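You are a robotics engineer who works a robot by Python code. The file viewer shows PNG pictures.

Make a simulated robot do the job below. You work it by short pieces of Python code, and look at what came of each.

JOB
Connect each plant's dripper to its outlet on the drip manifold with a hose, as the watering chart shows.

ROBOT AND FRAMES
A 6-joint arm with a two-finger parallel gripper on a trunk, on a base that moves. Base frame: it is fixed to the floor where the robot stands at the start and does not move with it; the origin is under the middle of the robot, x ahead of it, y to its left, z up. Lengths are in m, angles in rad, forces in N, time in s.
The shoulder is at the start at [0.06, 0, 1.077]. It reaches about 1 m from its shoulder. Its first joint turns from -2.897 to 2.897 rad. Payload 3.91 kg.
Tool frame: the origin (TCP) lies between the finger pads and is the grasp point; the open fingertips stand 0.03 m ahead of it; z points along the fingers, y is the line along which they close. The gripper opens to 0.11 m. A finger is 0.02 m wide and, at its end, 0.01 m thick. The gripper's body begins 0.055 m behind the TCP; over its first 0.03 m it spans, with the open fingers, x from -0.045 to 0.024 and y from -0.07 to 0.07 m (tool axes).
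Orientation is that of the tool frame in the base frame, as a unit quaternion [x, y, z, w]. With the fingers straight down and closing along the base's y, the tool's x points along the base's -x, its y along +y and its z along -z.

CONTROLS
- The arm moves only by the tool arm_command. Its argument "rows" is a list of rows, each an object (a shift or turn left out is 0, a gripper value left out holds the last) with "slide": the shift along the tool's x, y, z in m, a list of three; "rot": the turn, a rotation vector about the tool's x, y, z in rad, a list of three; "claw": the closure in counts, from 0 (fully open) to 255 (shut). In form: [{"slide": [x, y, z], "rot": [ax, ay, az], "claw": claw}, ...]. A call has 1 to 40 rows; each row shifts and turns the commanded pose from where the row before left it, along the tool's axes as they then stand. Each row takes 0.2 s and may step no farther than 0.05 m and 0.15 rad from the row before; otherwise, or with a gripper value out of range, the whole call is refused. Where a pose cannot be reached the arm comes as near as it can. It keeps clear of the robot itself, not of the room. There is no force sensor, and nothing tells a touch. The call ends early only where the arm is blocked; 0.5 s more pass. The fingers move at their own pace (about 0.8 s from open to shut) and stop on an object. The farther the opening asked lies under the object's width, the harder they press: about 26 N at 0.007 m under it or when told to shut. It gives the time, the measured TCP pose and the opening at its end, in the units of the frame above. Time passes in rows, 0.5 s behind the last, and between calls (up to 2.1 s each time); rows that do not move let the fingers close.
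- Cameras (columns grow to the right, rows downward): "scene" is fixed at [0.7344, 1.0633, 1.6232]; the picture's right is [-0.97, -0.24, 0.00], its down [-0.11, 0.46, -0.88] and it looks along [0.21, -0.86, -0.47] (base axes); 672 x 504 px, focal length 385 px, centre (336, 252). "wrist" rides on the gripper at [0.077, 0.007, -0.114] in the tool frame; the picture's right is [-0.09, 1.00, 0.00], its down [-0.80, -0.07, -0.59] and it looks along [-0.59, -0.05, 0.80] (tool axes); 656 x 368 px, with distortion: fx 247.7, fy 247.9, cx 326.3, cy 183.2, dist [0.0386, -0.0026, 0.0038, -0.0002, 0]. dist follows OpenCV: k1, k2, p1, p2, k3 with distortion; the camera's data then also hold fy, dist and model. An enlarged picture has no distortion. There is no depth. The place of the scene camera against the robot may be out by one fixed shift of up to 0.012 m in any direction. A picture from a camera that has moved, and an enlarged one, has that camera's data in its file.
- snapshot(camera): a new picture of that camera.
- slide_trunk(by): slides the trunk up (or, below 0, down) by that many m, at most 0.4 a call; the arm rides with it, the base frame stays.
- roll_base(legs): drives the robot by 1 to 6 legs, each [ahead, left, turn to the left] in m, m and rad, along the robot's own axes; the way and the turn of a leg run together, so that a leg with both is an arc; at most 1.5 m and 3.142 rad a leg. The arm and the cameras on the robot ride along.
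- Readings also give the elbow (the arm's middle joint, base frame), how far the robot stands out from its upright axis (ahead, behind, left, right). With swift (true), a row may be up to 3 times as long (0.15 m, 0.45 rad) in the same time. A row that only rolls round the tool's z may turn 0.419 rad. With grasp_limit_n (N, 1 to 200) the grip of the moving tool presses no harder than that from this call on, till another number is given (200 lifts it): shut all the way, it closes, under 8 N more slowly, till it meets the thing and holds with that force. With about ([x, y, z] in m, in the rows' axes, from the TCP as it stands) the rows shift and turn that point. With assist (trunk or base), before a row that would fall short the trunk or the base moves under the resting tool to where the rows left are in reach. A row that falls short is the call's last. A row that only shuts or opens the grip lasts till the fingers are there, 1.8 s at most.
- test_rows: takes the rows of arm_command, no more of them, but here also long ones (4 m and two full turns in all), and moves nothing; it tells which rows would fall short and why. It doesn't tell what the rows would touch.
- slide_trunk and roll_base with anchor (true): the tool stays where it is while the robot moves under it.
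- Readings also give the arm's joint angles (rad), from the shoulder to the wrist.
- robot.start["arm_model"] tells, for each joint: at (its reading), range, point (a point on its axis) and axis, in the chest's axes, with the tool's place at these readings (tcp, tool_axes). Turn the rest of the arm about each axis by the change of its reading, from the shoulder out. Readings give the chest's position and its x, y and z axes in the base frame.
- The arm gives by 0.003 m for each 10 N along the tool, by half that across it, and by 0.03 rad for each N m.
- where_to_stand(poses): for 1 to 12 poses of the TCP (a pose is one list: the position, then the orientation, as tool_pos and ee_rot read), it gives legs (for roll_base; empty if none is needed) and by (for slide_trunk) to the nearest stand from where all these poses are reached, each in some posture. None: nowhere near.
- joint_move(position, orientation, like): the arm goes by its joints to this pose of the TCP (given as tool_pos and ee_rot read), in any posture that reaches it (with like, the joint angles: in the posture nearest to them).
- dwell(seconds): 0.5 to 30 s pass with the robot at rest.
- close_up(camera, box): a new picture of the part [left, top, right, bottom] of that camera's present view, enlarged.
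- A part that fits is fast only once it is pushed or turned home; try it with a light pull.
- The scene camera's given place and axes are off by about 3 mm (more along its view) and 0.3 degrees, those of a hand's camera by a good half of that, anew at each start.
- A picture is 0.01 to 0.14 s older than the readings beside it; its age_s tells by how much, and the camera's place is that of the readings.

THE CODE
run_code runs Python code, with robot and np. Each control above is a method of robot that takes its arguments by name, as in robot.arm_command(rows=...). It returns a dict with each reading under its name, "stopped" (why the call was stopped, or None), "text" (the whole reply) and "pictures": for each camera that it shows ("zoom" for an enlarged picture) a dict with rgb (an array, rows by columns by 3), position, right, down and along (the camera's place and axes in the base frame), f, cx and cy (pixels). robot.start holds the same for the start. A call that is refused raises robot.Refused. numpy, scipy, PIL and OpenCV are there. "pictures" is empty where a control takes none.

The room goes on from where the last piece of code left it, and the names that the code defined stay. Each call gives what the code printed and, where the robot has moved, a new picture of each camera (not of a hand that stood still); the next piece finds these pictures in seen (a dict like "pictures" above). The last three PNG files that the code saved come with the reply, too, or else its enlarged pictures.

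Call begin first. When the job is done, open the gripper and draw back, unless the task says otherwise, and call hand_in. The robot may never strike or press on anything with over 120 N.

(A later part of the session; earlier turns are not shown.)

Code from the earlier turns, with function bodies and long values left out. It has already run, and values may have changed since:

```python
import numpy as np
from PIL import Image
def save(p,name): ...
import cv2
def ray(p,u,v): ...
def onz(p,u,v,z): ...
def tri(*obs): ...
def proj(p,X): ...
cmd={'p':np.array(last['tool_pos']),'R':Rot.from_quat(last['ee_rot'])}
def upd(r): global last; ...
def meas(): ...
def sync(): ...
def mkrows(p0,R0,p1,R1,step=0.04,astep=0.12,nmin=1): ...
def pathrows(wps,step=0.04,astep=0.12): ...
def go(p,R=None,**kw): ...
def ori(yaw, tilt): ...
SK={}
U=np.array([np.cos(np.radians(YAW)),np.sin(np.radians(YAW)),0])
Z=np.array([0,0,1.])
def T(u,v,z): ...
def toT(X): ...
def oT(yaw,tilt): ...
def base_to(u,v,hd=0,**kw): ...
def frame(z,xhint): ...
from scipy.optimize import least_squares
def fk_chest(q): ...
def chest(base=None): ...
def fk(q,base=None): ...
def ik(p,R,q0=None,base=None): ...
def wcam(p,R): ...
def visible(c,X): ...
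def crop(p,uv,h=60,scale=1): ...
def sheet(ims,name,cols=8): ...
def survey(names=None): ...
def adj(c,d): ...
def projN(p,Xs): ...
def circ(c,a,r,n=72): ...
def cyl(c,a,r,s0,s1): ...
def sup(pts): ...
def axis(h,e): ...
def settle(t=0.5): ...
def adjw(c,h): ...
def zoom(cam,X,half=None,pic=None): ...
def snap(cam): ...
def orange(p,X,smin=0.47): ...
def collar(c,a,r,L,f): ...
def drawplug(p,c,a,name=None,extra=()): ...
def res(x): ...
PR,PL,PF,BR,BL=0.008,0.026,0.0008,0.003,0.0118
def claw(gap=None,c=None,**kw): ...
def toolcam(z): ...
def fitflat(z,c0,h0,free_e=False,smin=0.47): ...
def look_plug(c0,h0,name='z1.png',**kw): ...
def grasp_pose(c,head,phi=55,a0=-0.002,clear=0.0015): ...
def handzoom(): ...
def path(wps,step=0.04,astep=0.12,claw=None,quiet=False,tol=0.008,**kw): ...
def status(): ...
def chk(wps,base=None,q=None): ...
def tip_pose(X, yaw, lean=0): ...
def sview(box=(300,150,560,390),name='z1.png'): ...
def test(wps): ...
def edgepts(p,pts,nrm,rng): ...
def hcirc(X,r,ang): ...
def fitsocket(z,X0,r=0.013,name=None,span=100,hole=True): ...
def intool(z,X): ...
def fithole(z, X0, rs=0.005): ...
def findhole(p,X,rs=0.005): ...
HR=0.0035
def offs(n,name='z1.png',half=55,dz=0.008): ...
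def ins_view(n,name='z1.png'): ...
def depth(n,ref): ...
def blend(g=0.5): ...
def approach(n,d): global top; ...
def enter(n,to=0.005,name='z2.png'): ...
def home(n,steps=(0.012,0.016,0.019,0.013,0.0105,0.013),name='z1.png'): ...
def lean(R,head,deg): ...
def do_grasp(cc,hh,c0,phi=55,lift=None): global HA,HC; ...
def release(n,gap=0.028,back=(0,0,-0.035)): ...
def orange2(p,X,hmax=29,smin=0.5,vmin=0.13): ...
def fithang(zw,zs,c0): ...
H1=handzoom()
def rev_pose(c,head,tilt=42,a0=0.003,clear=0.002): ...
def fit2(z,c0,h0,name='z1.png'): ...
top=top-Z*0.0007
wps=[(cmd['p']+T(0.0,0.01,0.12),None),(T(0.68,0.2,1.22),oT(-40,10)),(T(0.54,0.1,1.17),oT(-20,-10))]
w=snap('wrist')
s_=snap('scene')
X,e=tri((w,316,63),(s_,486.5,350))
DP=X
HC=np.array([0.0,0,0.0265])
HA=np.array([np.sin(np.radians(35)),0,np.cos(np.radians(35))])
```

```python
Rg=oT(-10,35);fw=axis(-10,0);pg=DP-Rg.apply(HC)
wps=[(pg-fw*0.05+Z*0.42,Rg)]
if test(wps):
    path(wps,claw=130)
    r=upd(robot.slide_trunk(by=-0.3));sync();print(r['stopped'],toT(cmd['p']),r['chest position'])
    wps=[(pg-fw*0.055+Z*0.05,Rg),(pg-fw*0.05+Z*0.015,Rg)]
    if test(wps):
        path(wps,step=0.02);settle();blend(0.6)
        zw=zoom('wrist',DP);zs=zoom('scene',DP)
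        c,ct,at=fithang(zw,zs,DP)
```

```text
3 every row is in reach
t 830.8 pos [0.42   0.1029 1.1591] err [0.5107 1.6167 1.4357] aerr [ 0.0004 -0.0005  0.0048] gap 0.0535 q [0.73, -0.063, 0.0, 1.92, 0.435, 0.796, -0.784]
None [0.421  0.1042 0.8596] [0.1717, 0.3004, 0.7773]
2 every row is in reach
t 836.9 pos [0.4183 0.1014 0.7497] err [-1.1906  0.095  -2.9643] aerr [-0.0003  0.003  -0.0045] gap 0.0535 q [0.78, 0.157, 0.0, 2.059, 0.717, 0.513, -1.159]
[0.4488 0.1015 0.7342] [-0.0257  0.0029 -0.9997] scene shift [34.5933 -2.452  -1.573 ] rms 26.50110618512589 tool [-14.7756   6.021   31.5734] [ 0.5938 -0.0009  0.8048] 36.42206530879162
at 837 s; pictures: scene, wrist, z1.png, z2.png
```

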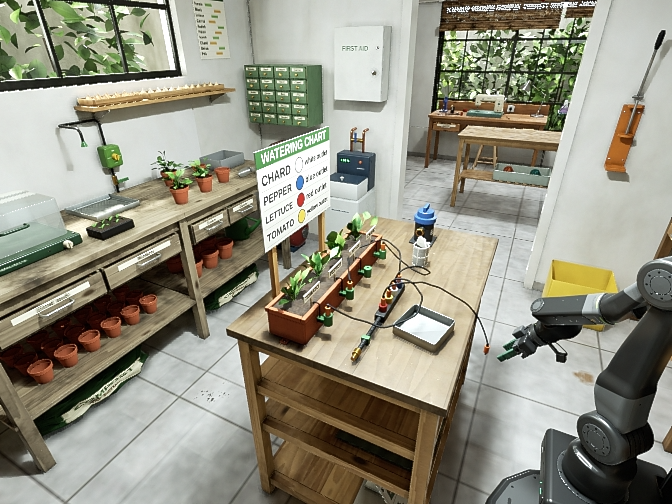

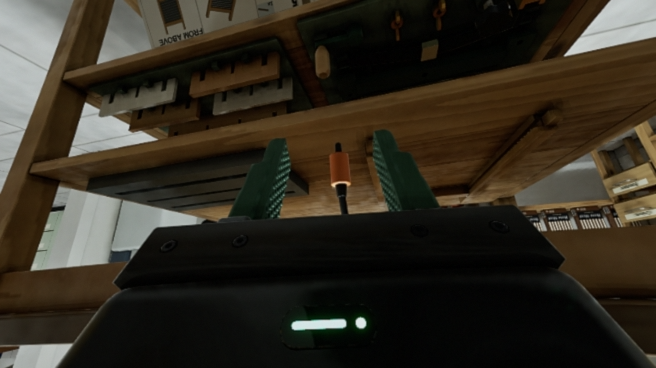

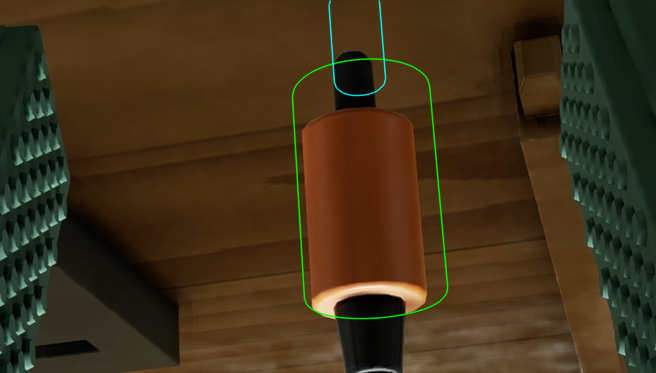

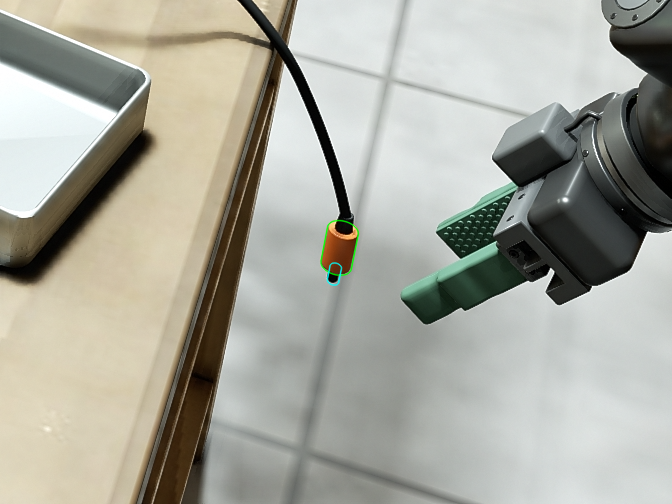

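```python
def hullpts(p,pts,n=140):
    h=cv2.convexHull(projN(p,pts).astype(np.float32))[:,0].astype(float);h=np.vstack([h,h[:1]])
    s=np.r_[0,np.cumsum(np.linalg.norm(np.diff(h,axis=0),axis=1))];t=np.linspace(0,s[-1],n,endpoint=False)
    q=np.c_[np.interp(t,s,h[:,0]),np.interp(t,s,h[:,1])];tg=np.roll(q,-1,0)-np.roll(q,1,0);nn=np.c_[tg[:,1],-tg[:,0]];nn/=np.linalg.norm(nn,axis=1)[:,None]
    if ((q-q.mean(0))*nn).sum()<0: nn=-nn
    return q,nn
def edgefit(z,c,a,name='z1.png',rngs=(10,5,3,2)):
    for rng in rngs:
        q,nn=hullpts(z,collar(c,a,PR,PL,PF));e,w=edgepts(z,q,nn,rng);ok=w>3
        s=least_squares(lambda x:((projN(z,collar(x/1000,a,PR,PL,PF))@nn[ok].T).max(0)-(e[ok]*nn[ok]).sum(1)),c*1000,loss='cauchy',f_scale=0.7,jac='3-point');c=s.x/1000
    im=np.ascontiguousarray(z['rgb']).copy()
    for k in e[ok]: cv2.circle(im,tuple(int(j) for j in k),1,(255,0,255),-1)
    drawplug(dict(z,rgb=im),c,a,name);print(toT(c),'med',np.median(abs(s.fun)),'tool',intool(z,c)*1000)
    return c,intool(z,c)
X,e=tri((zw,364,213),(zs,339,248));print(toT(X),e)
c,ct=edgefit(zw,X,-Z)
```

```text
[0.4833 0.0948 0.7228] [0.0001 0.0001]
[0.4853 0.0943 0.7223] med 0.29391324907226135 tool [-38.4615   5.4675  62.604 ]
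at 837 s; pictures: z1.png
```

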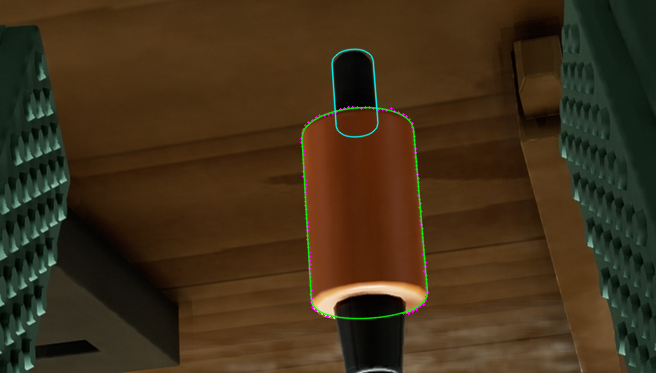

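```python
c=(c+X)/2;ct=intool(zw,c)
go(cmd['p']+cmd['R'].apply([0,ct[1],0]),step=0.005,quiet=True)
ct[1]=0
go(cmd['p']+cmd['R'].apply(ct-HC),step=0.008,claw=160);settle()
zw=zoom('wrist',c,half=62);zs=zoom('scene',c,half=30)
c2,ct=edgefit(zw,c,-Z,rngs=(14,8,4,2));save(zs,'z2.png')
```

```text
t 840.1 pos [0.4701 0.0974 0.743 ] err [ 0.0011 -0.3701 -0.6035] aerr [-0.0001  0.0012 -0.0018] gap 0.0413 q [0.654, 0.253, 0.0, 1.986, 0.672, 0.431, -1.023]
[0.4864 0.0924 0.7205] med 0.57917501919502 tool [-0.195  -0.2409 28.1844]
at 841 s; pictures: scene, wrist, z1.png, z2.png
```

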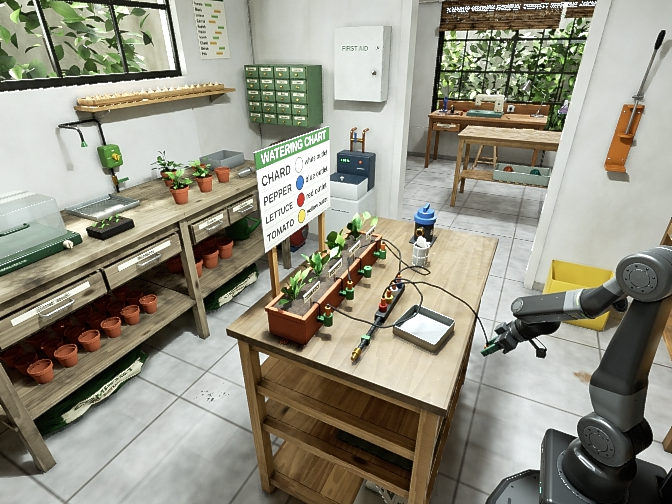

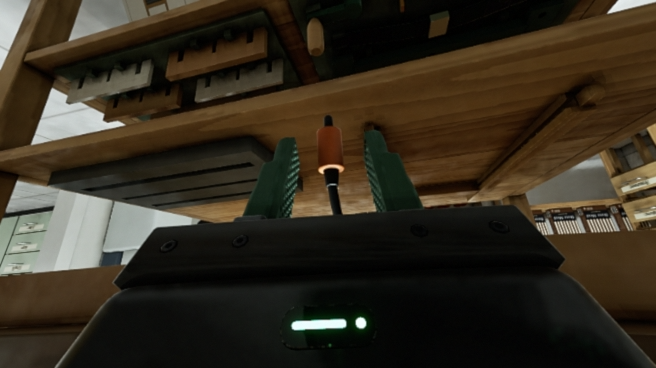

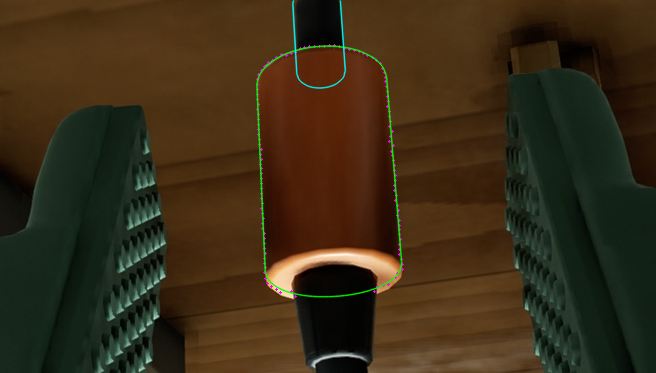

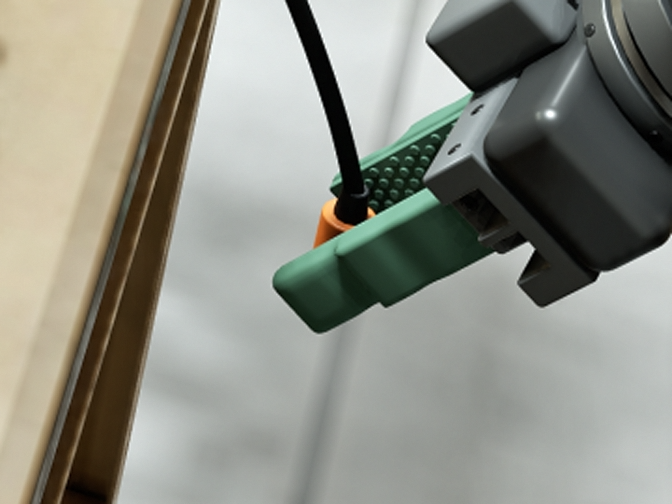

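```python
claw(0.022);claw(c=255);settle()
HC=np.array([0.0003,0,0.0273])
H2=handzoom();a=drawplug(toolcam(H2),HC,HA);b=drawplug(toolcam(H1),np.array([-0.0001,0,0.0267]),HA)
def br(a): return (255*(a/255.)**0.6).astype(np.uint8)
Image.fromarray(np.hstack([br(a[:,220:440]),br(np.asarray(H2['rgb'])[:,220:440]),br(b[:,220:440]),br(np.asarray(H1['rgb'])[:,220:440])])).resize((1320,560)).save('z1.png')
go(cmd['p']+Z*0.04-U*0.01,step=0.01,quiet=True)
r=upd(robot.slide_trunk(by=0.3));sync();print(r['stopped'],toT(cmd['p']),r['chest position']);sview((340,170,560,370),'z2.png')
```

```text
gap 0.0225 None
gap 0.0145 None
None [0.4606 0.0962 1.0848] [0.1715, 0.3001, 1.0732]
at 848 s; pictures: scene, wrist, z1.png, z2.png
```

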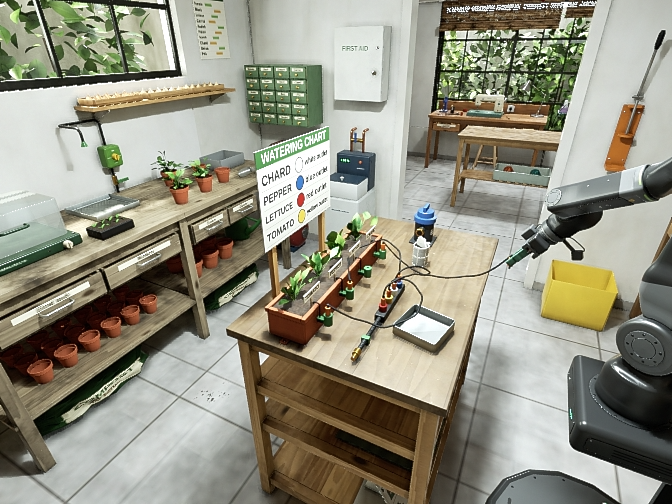

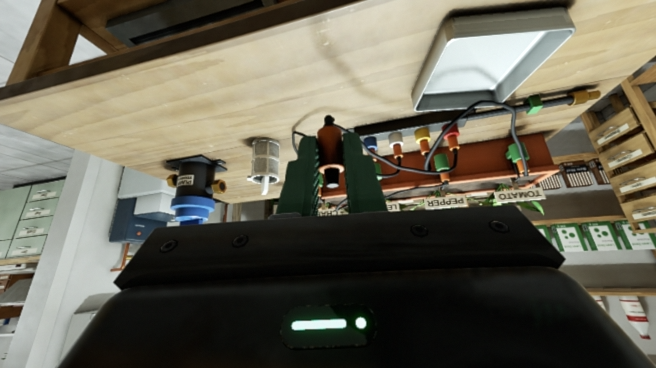

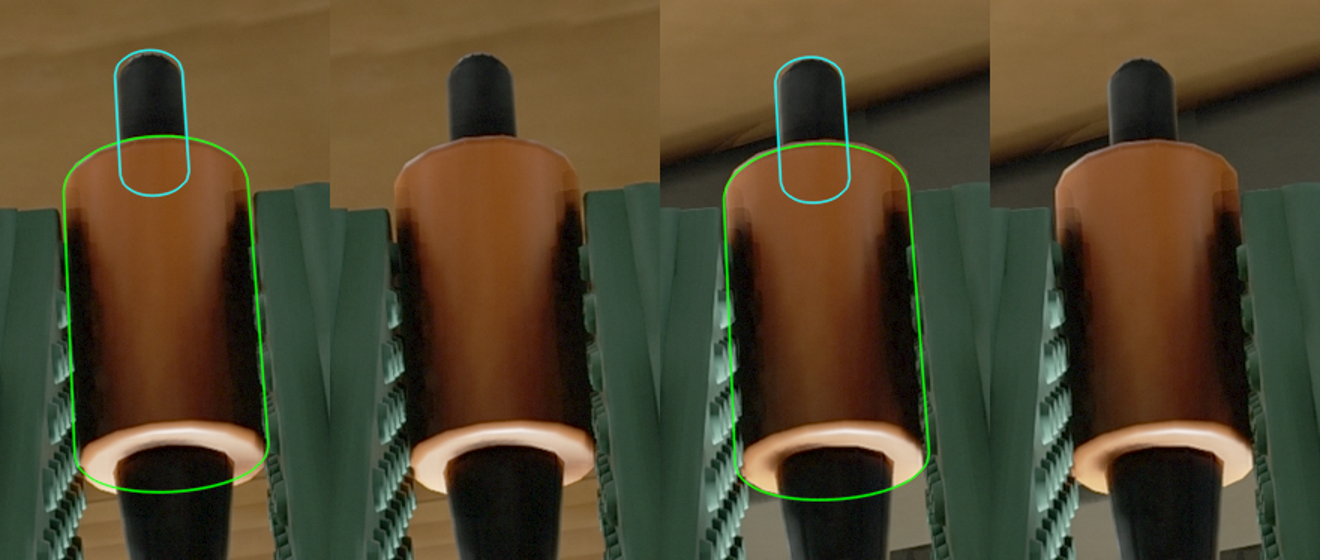

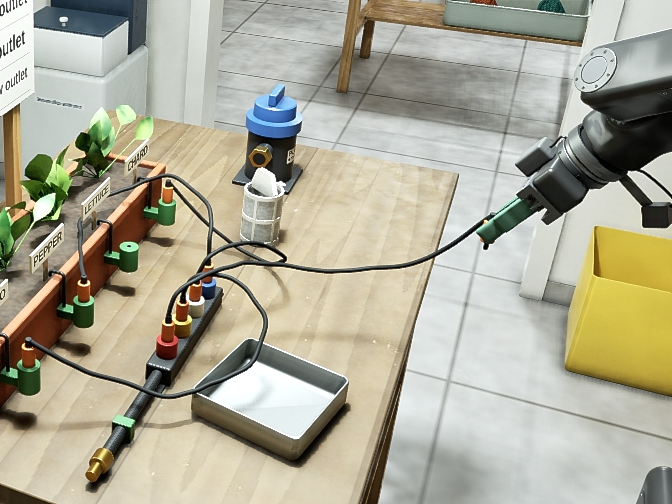

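```python
HC=np.array([0.0004,0,0.0266])
wps=[(T(0.55,0.1,1.19),oT(-15,35)),(T(0.70,0.09,1.28),oT(-30,35)),(T(0.86,0.08,1.25),oT(-55,35)),tip_pose(SK['lettuce']+Z*0.17,-60)]
chk(wps+[tip_pose(SK['lettuce']-Z*0.015,-60)])
if test(wps):
    path(wps[:3],step=0.015,astep=0.07);sview((310,130,510,360),'z1.png');blend()
    path(wps[3:],step=0.012,astep=0.07);sview((310,180,490,360),'z2.png');blend()
```

```text
[0.55 0.1  1.19] q [ 0.44  0.12  0.    1.7   0.15  0.72 -0.25] err 0.0000 margin 0.80 dq 0.36
[0.7  0.09 1.28] q [ 0.26  0.38  0.    1.21 -0.19  0.97  0.33] err 0.0000 margin 1.04 dq 0.34
[0.86 0.08 1.25] q [ 0.15  0.85  0.    0.6  -0.45  1.28  0.85] err 0.0000 margin 0.57 dq 0.38
[0.909 0.121 1.152] q [ 0.08  1.01  0.    0.58 -0.53  1.22  1.07] err 0.0000 margin 0.55 dq 0.22
[0.909 0.121 0.967] q [ 0.08  1.16  0.    0.84 -0.66  0.88  1.33] err 0.0000 margin 0.67 dq 0.13
8 every row is in reach
t 856.0 pos [0.859  0.0829 1.2503] err [-1.022   2.8515  0.3   ] aerr [-0.0016  0.002   0.0019] gap 0.0145 q [0.148, 0.838, 0.0, 0.613, -0.452, 1.269, 0.853]
t 858.4 pos [0.912  0.1226 1.1536] err [2.8891 1.3935 2.0739] aerr [-0.0022  0.002   0.0031] gap 0.0145 q [0.077, 1.005, 0.0, 0.583, -0.529, 1.225, 1.068]
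at 858 s; pictures: scene, wrist, z1.png, z2.png
```

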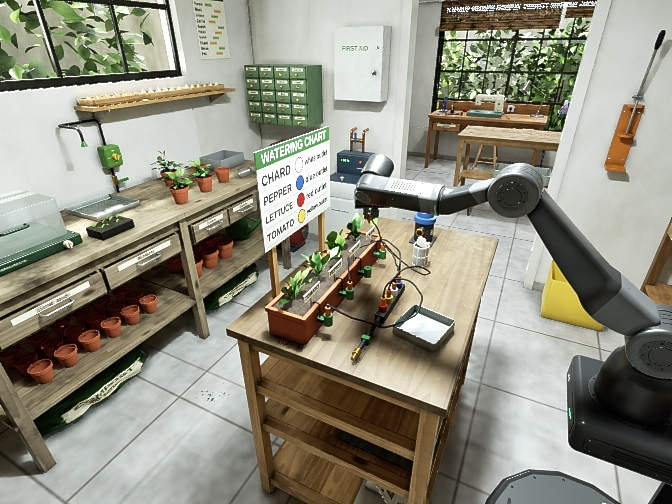

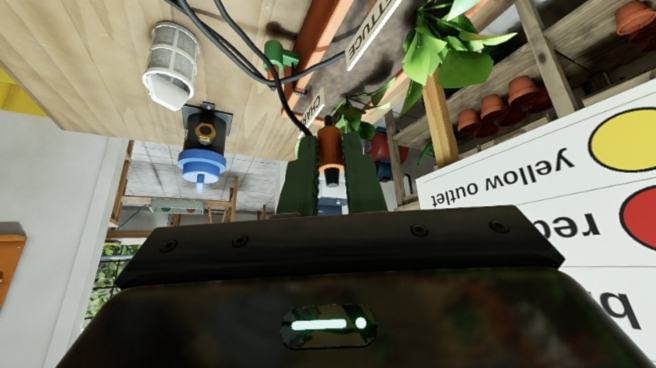

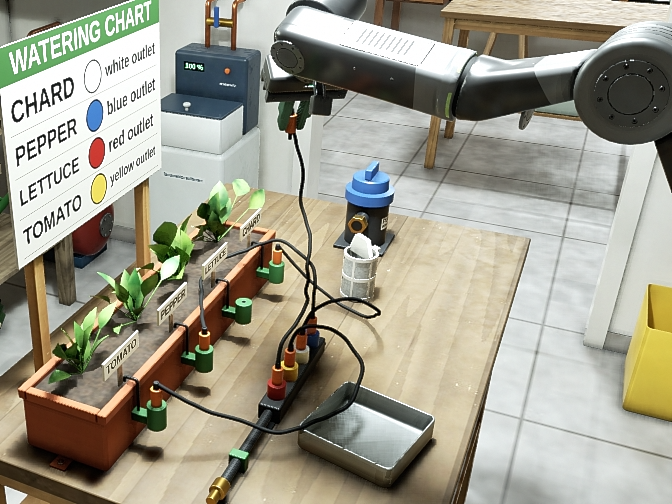

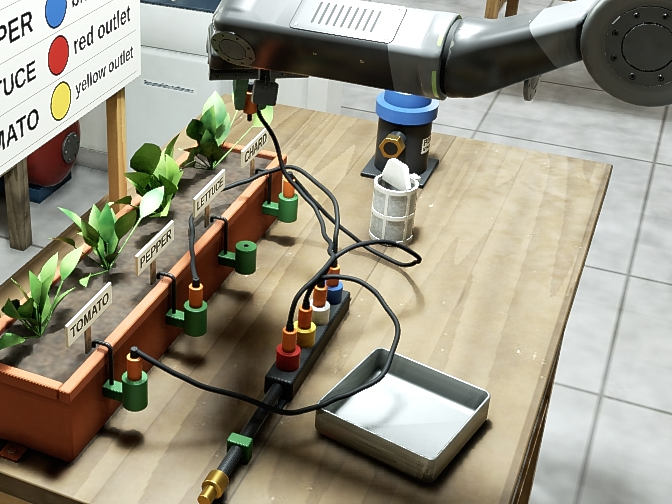

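```python
path([tip_pose(SK['lettuce']+Z*0.09,-60)],step=0.01);sview((320,200,470,340),'z2.png')
path([tip_pose(SK['lettuce']+Z*0.03,-60)],step=0.008);settle();blend()
d=offs('lettuce',half=62,dz=0.015)
zs=zoom('scene',SK['lettuce']+Z*0.025,half=45)
drawplug(zs,SK['lettuce']-d+Z*(PL/2+BL),-Z,'z3.png',extra=[(hcirc(SK['lettuce'],HR,np.linspace(0,6.28,30)),(255,0,255))])
```

```text
t 860.5 pos [0.9075 0.1217 1.0706] err [-1.6155  0.4561 -0.9261] aerr [-0.0011  0.0012  0.0051] gap 0.0145 q [0.08, 1.04, 0.0, 0.756, -0.578, 1.047, 1.183]
t 862.5 pos [0.9063 0.1233 1.0114] err [-2.8224  2.1275 -0.1261] aerr [-0.0011  0.0012  0.0051] gap 0.0145 q [0.082, 1.094, 0.0, 0.827, -0.623, 0.942, 1.267]
hole - tip (mm) [  2.7067  -1.4064 -31.3413] fit 0.27 vs map [ 1.2545 -1.2611 -1.2022]
at 863 s; pictures: scene, wrist, z2.png, z1.png, z3.png
```

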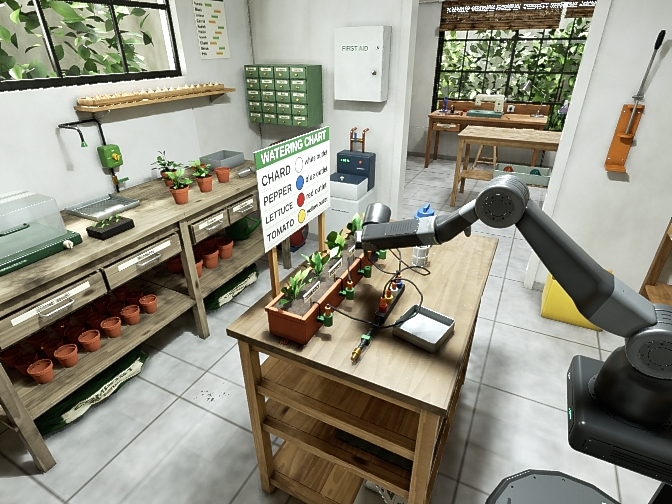

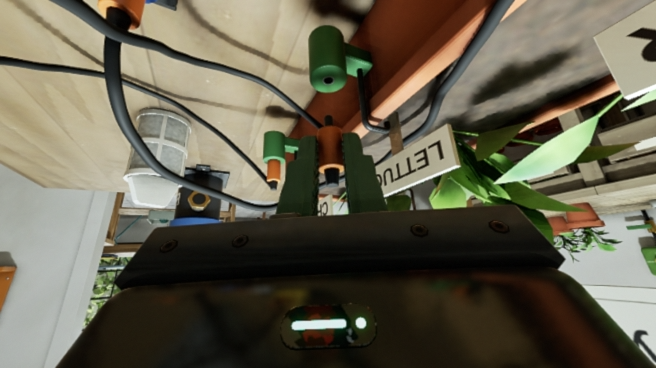

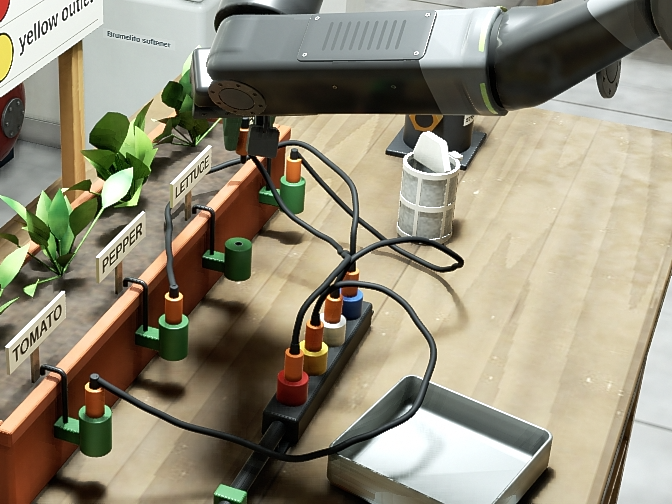

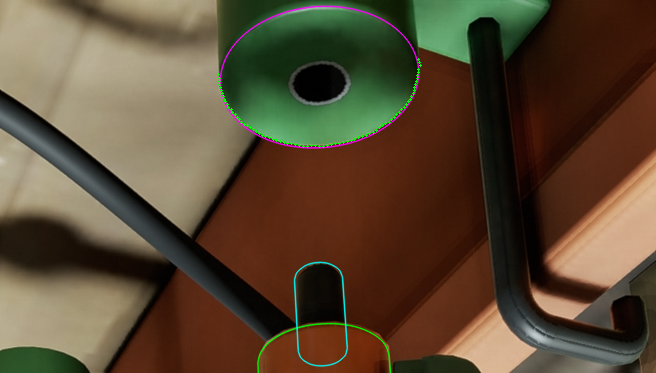

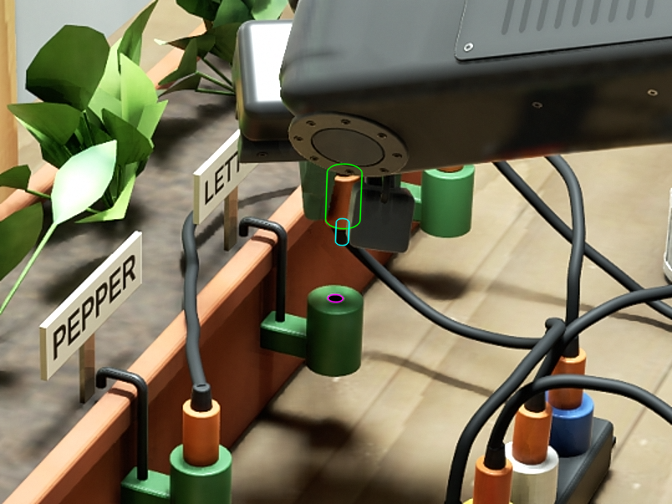

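```python
rayd=axis(-60,0)*0.8-Z*0.6
d=d-rayd*0.001
d=approach('lettuce',d)
zs=zoom('scene',SK['lettuce']+Z*0.015,half=30)
drawplug(zs,SK['lettuce']-d+Z*(PL/2+BL),-Z,'z3.png',extra=[(hcirc(SK['lettuce'],HR,np.linspace(0,6.28,30)),(255,0,255))])
print(toT(meas()[0]-cmd['p'])*1000,d@axis(-60,0)*1000,d@axis(30,0)*1000)
```

```text
hole - tip (mm) [ 0.8847 -1.3952 -9.5952] fit 0.48 vs map [ 0.5911 -0.8585 -0.5464]
[-0.8958  0.2223 -1.3718] 1.6506161078862416 0.0686052719115341
at 865 s; pictures: scene, wrist, z1.png, z3.png
```

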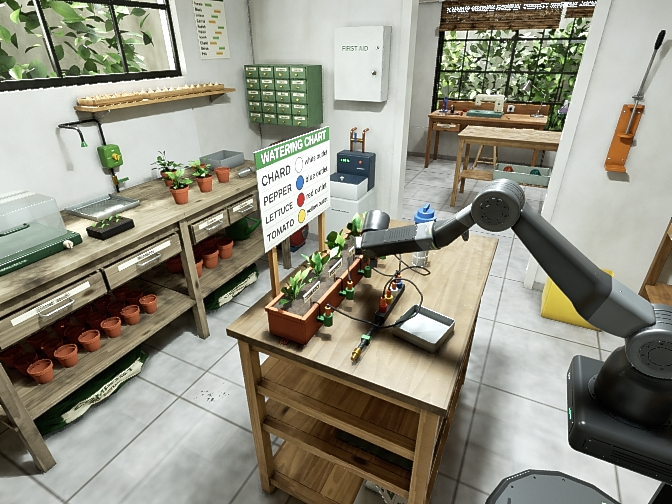

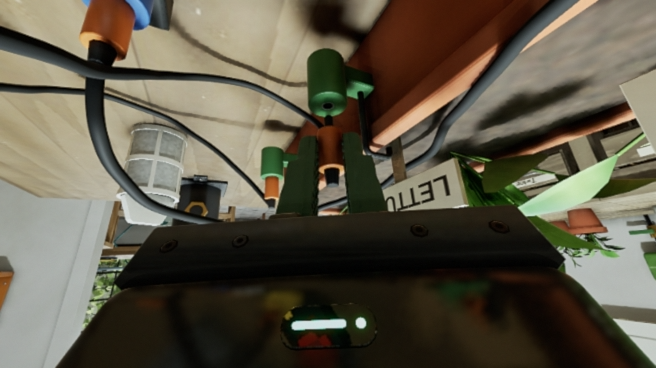

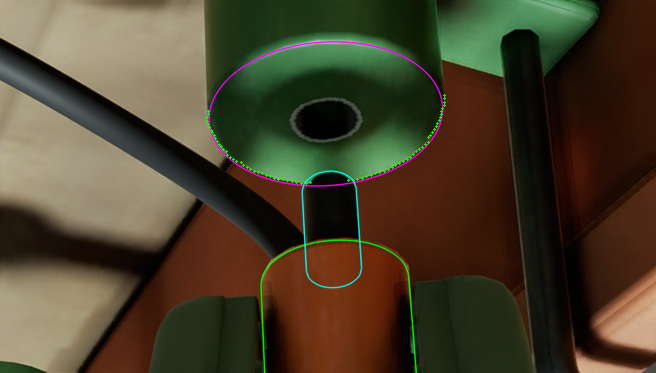

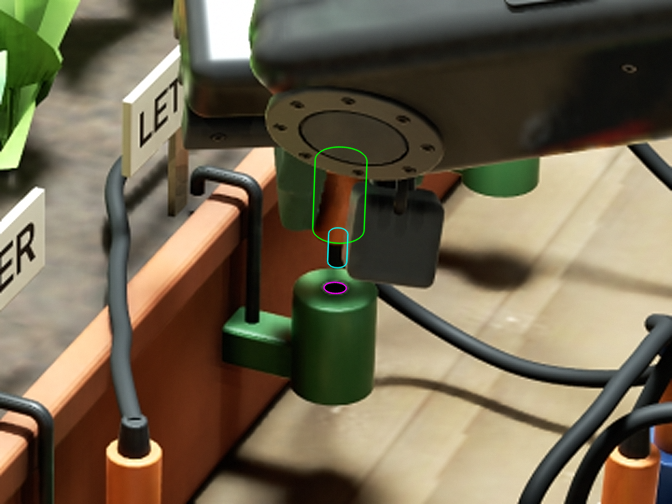

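```python
top=top-rayd*0.0014
go(top+Z*0.003,step=0.003,quiet=True)
home('lettuce',steps=(-0.001,0.001,0.003),name='z2.png')
```

```text
-0.001 lag mm 0.8
0.001 lag mm -0.1
0.003 lag mm 0.3
at 870 s; pictures: scene, wrist, z2.png
```

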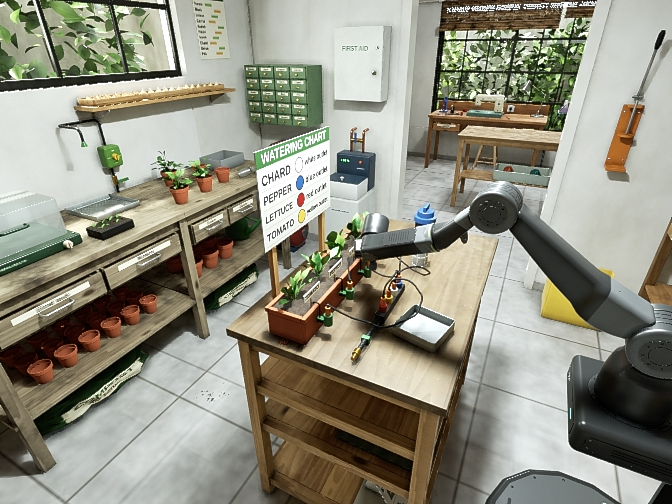

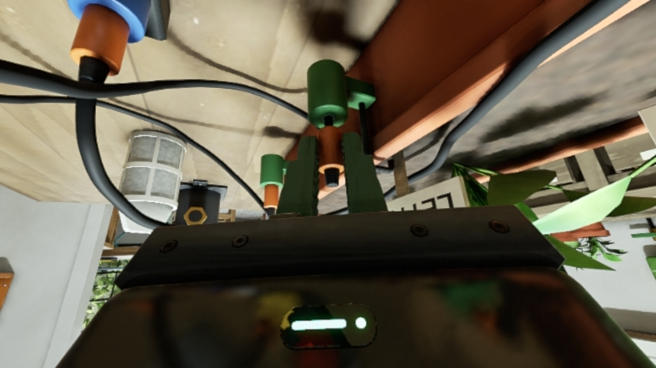

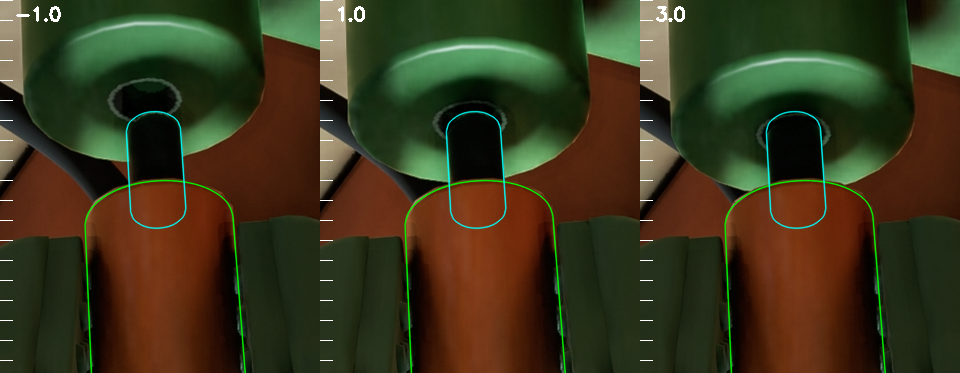

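```python
print(toT(top), toT(cmd['p']))
m=meas(); print(m)
```

```text
[0.9102 0.1212 0.9822] [0.9102 0.1212 0.9792]
(array([ 0.914 , -0.0867,  0.9795]), Rotation.from_matrix(array([[-0.2436,  0.9555,  0.1663],
                            [ 0.7821,  0.295 , -0.5489],
                            [-0.5736, -0.0037, -0.8192]])))
at 870 s; pictures: none, as the robot has not moved
```

```python
top=top-Z*0.0015+cmd['R'].apply([0,-0.0004,0])
home('lettuce',steps=(0.003,0.005,0.007))
```

```text
0.003 lag mm 0.3
0.005 lag mm 0.7
0.007 lag mm 2.7
at 873 s; pictures: scene, wrist, z1.png
```

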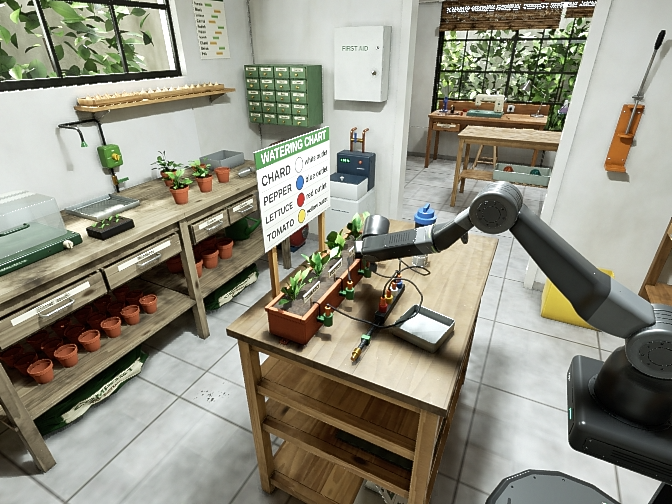

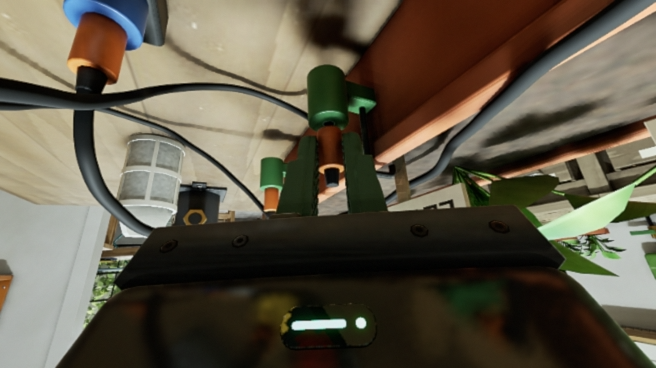

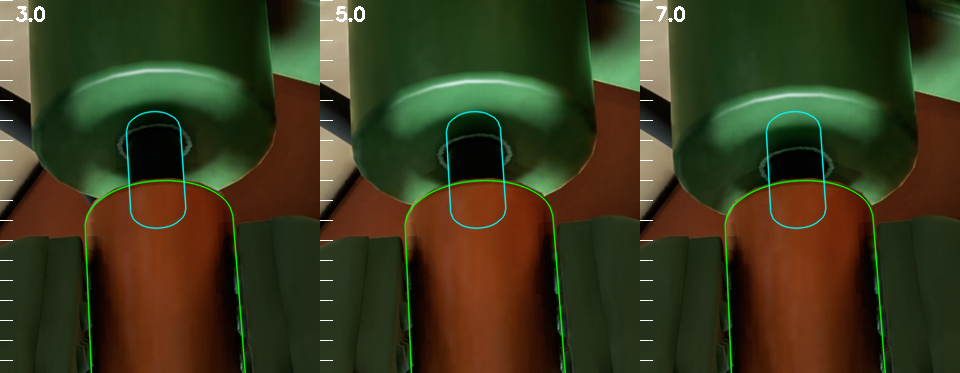

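```python
home('lettuce')
```

```text
0.012 lag mm 4.2
0.016 lag mm 3.9
0.019 lag mm 6.7
0.013 lag mm 0.8
0.0105 lag mm -1.7
0.013 lag mm 0.8
at 883 s; pictures: scene, wrist, z1.png
```

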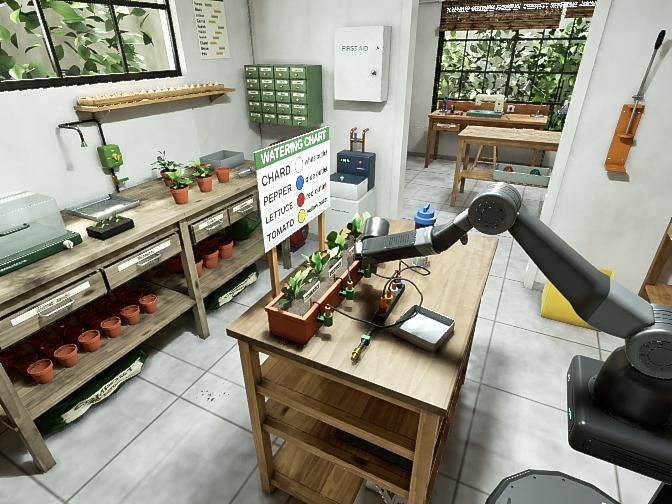

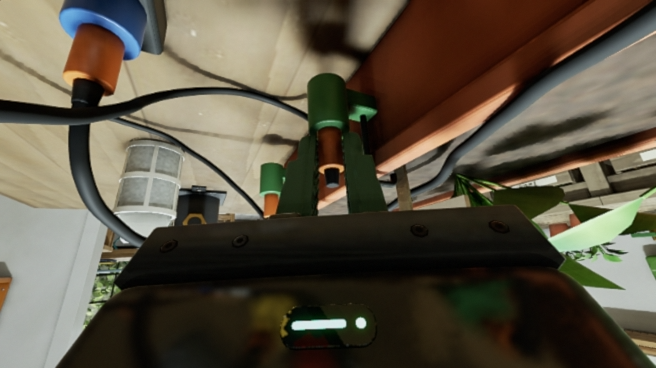

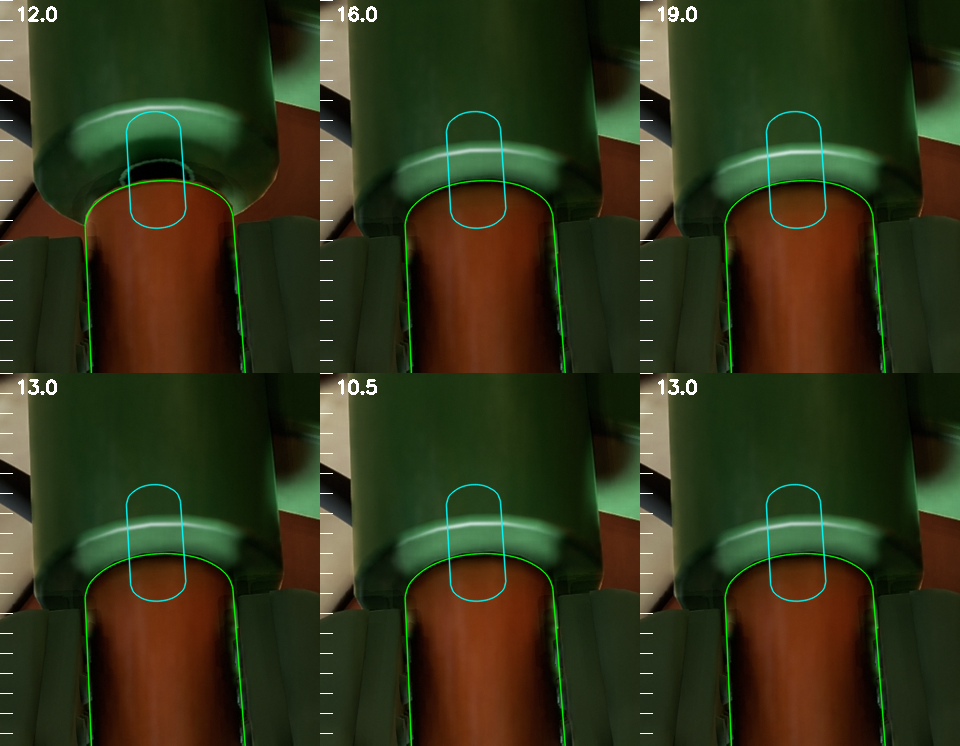

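```python
release('lettuce',gap=0.028,back=(0.008,0,-0.035))
```

```text
gap 0.0287 None
at 887 s; pictures: scene, wrist, z3.png
```

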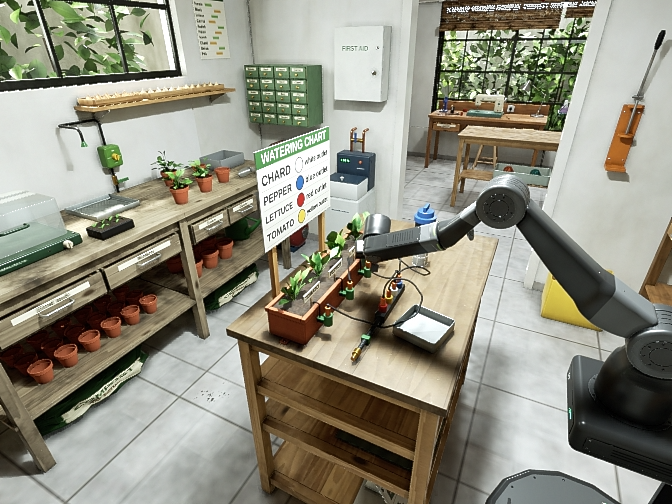

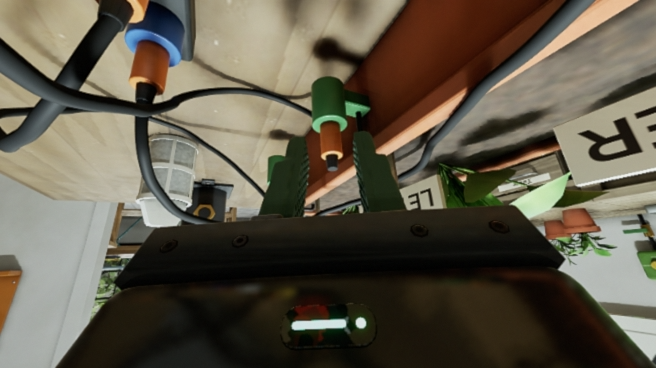

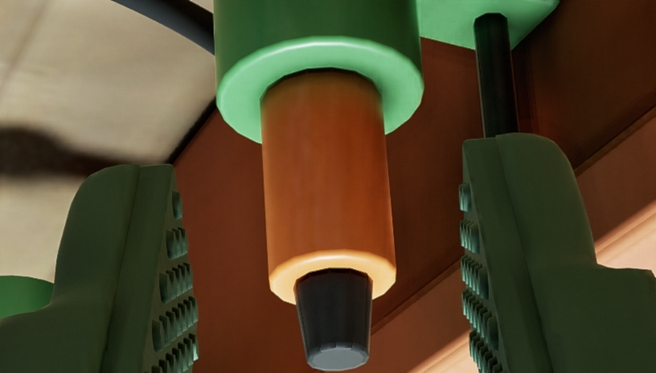

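```python
go(cmd['p']+T(-0.02,0.02,0.1)-T(0,0,0),step=0.015,quiet=True); settle()
print(toT(meas()[0]))
save(zoom('scene',SK['lettuce'],half=40),'z1.png')
```

```text
[0.8777 0.1644 1.0891]
at 889 s; pictures: scene, wrist, z1.png
```

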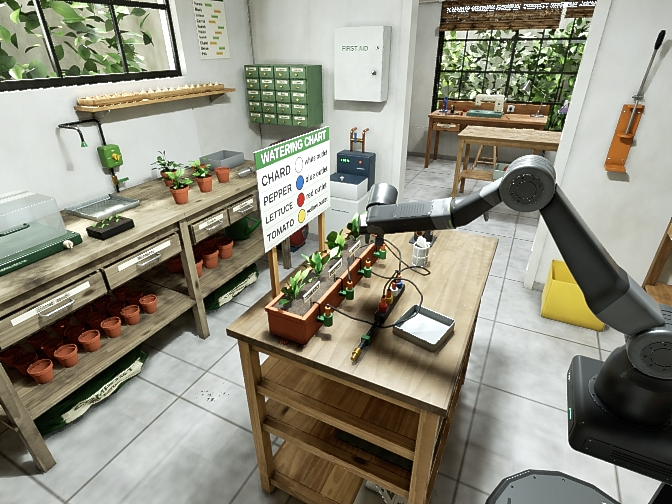

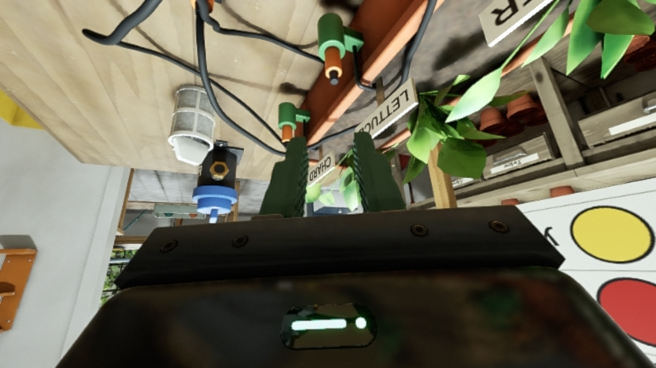

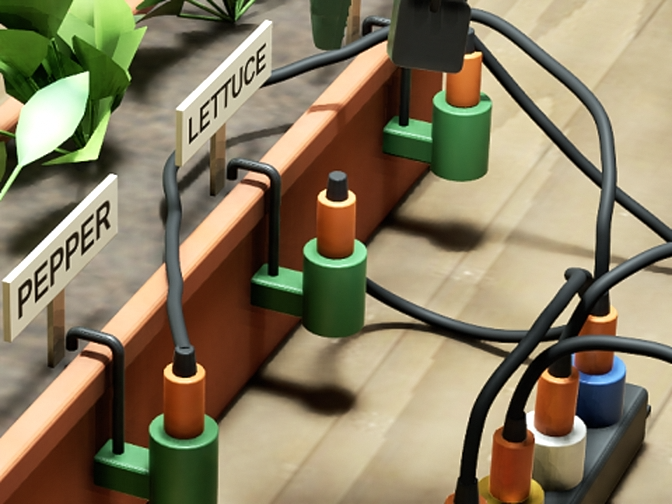

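```python
go(T(0.80,0.14,1.20),oT(-30,20),quiet=True); go(T(0.78,0.10,1.15),oT(0,10),quiet=True); settle()
claw(0.11)
save(zoom('wrist',SK['lettuce']+Z*0.01,half=60),'z1.png')
save(zoom('scene',SK['lettuce']+Z*0.01,half=20),'z2.png')
```

```text
gap 0.1101 None
at 894 s; pictures: scene, wrist, z1.png, z2.png
```

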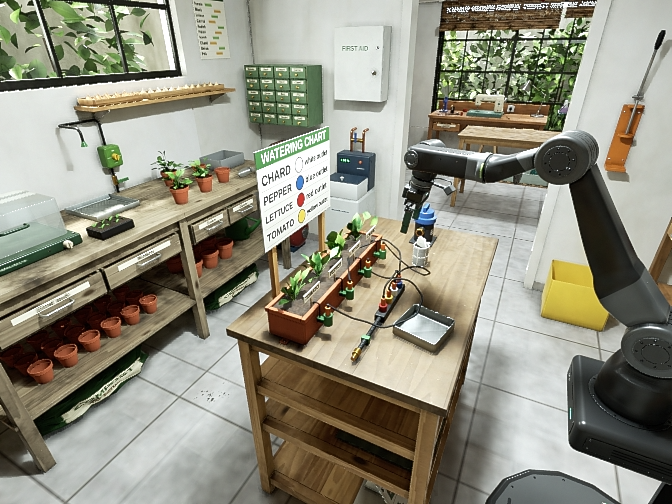

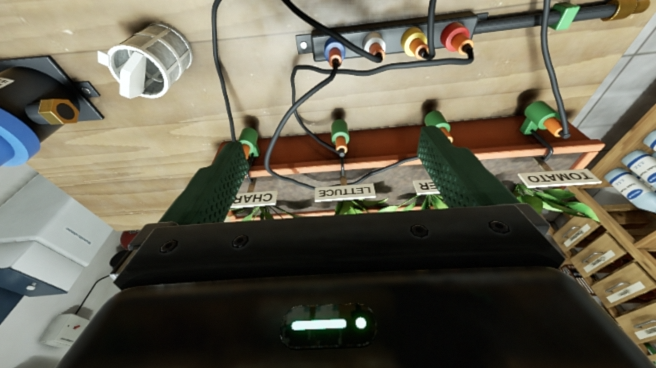

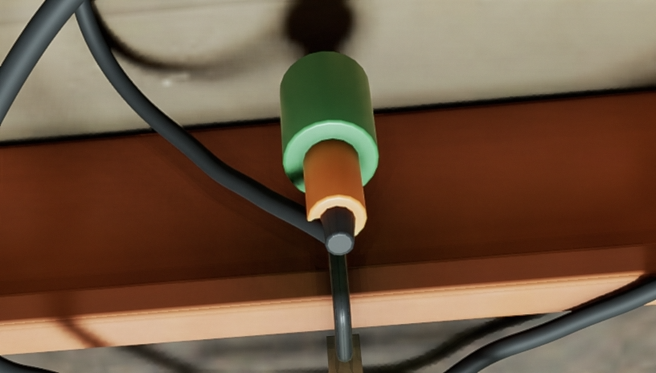

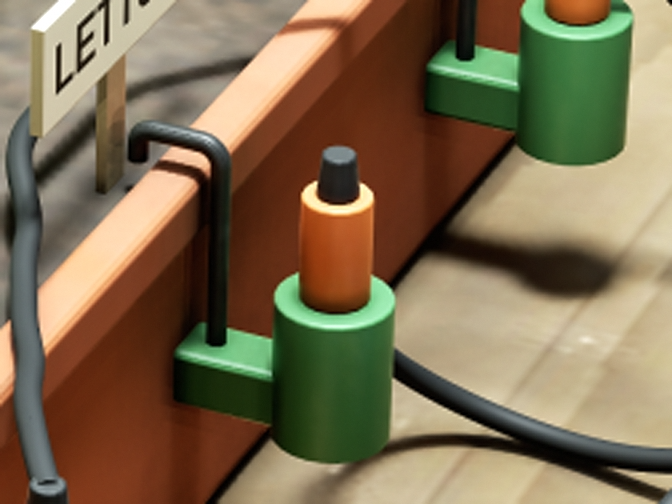

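```python
go(T(0.74,0.18,1.25),oT(0,-3),quiet=True); settle()
ims=[]
for n in ['red','yellow','white','blue','tomato','pepper','lettuce','chard']:
    z=zoom('scene',SK[n]+Z*0.005,half=20)
    im=cv2.resize(np.ascontiguousarray(z['rgb']),(336,252)).copy()
    cv2.putText(im,n,(5,20),0,0.6,(255,255,255),2); ims.append(im)
sheet(ims,'z1.png',4)
save(robot.close_up(camera='scene',box=[250,120,340,255])['pictures']['zoom'],'z2.png')
save(robot.close_up(camera='scene',box=[280,215,470,358])['pictures']['zoom'],'z3.png')
```

```text
at 895 s; pictures: scene, wrist, z1.png, z2.png, z3.png
```

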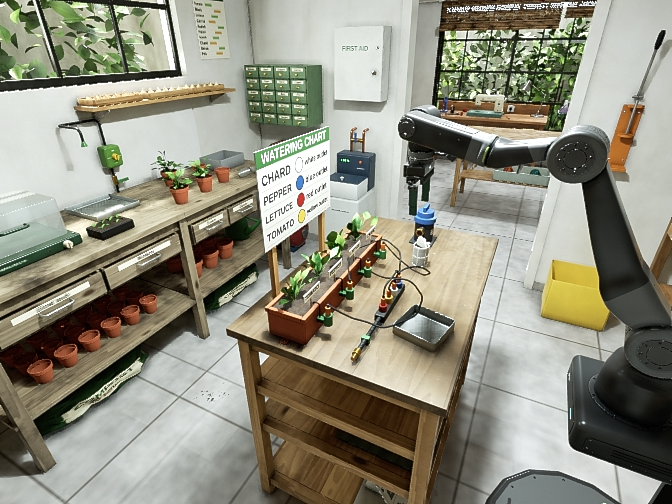

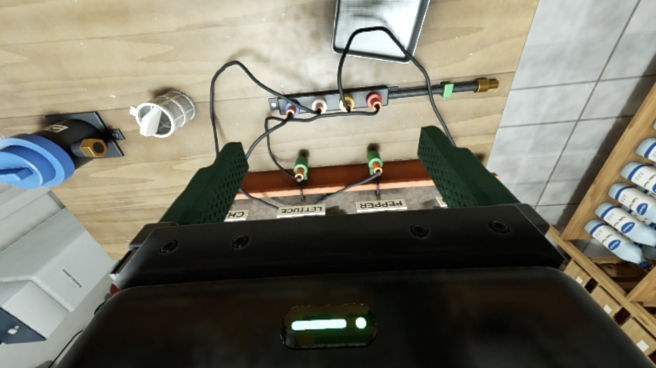

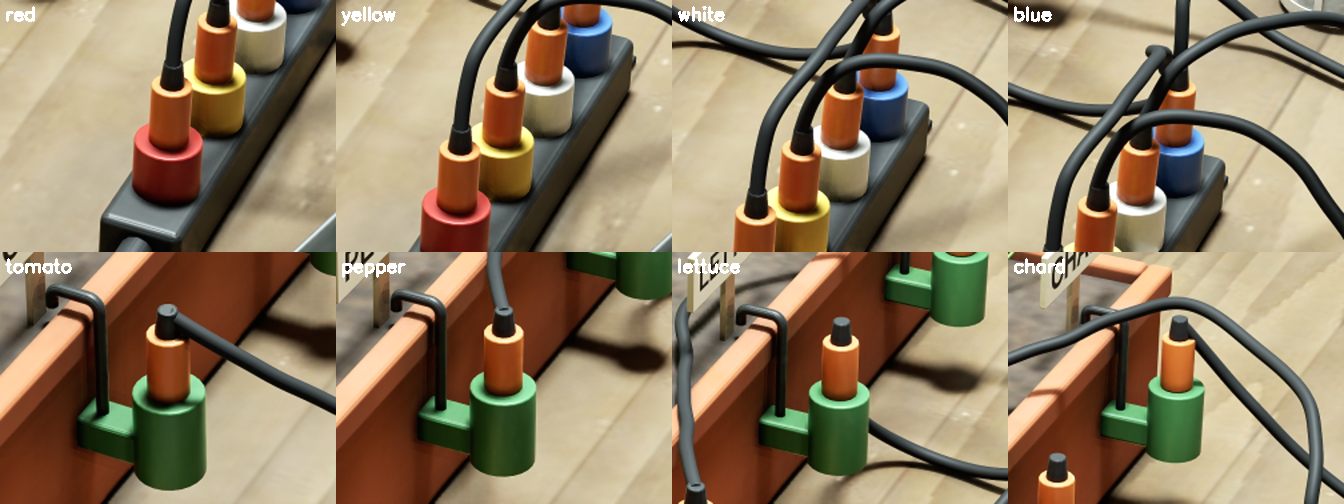

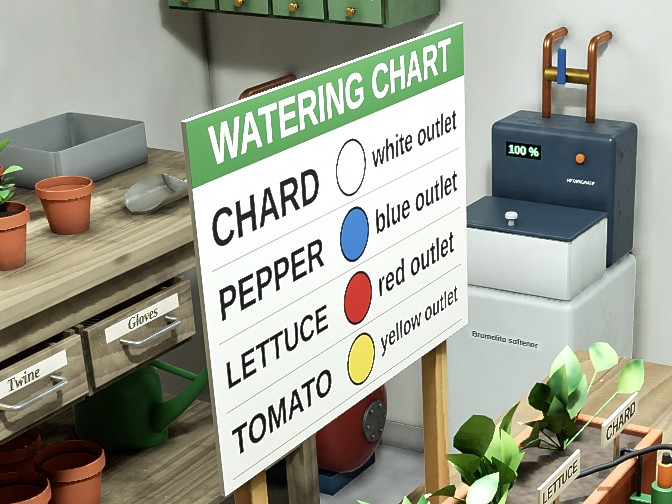

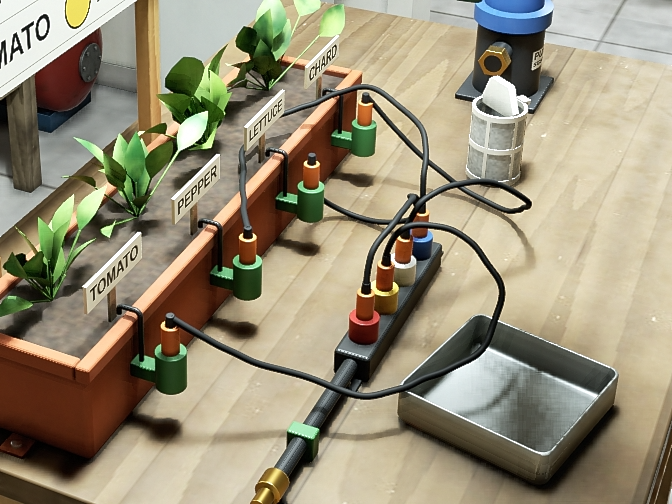

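```python
wz=robot.close_up(camera='wrist',box=[170,10,490,215])['pictures']['zoom']
save(wz,'z1.png')
go(T(0.55,0.3,1.27),oT(0,0),quiet=True); settle()
robot.dwell(seconds=3)
now=robot.snapshot(camera='scene')['pictures']['scene']['rgb']
st=robot.start['pictures']['scene']['rgb']
from PIL import Image
a=cv2.resize(np.ascontiguousarray(st[190:400,220:500]),None,fx=2.4,fy=2.4,interpolation=cv2.INTER_CUBIC)
b=cv2.resize(np.ascontiguousarray(now[190:400,220:500]),None,fx=2.4,fy=2.4,interpolation=cv2.INTER_CUBIC)
Image.fromarray(np.hstack([a,b])).save('z2.png')
Image.fromarray(np.hstack([st,now])).save('z3.png')
```

```text
at 901 s; pictures: scene, wrist, z1.png, z2.png, z3.png
```

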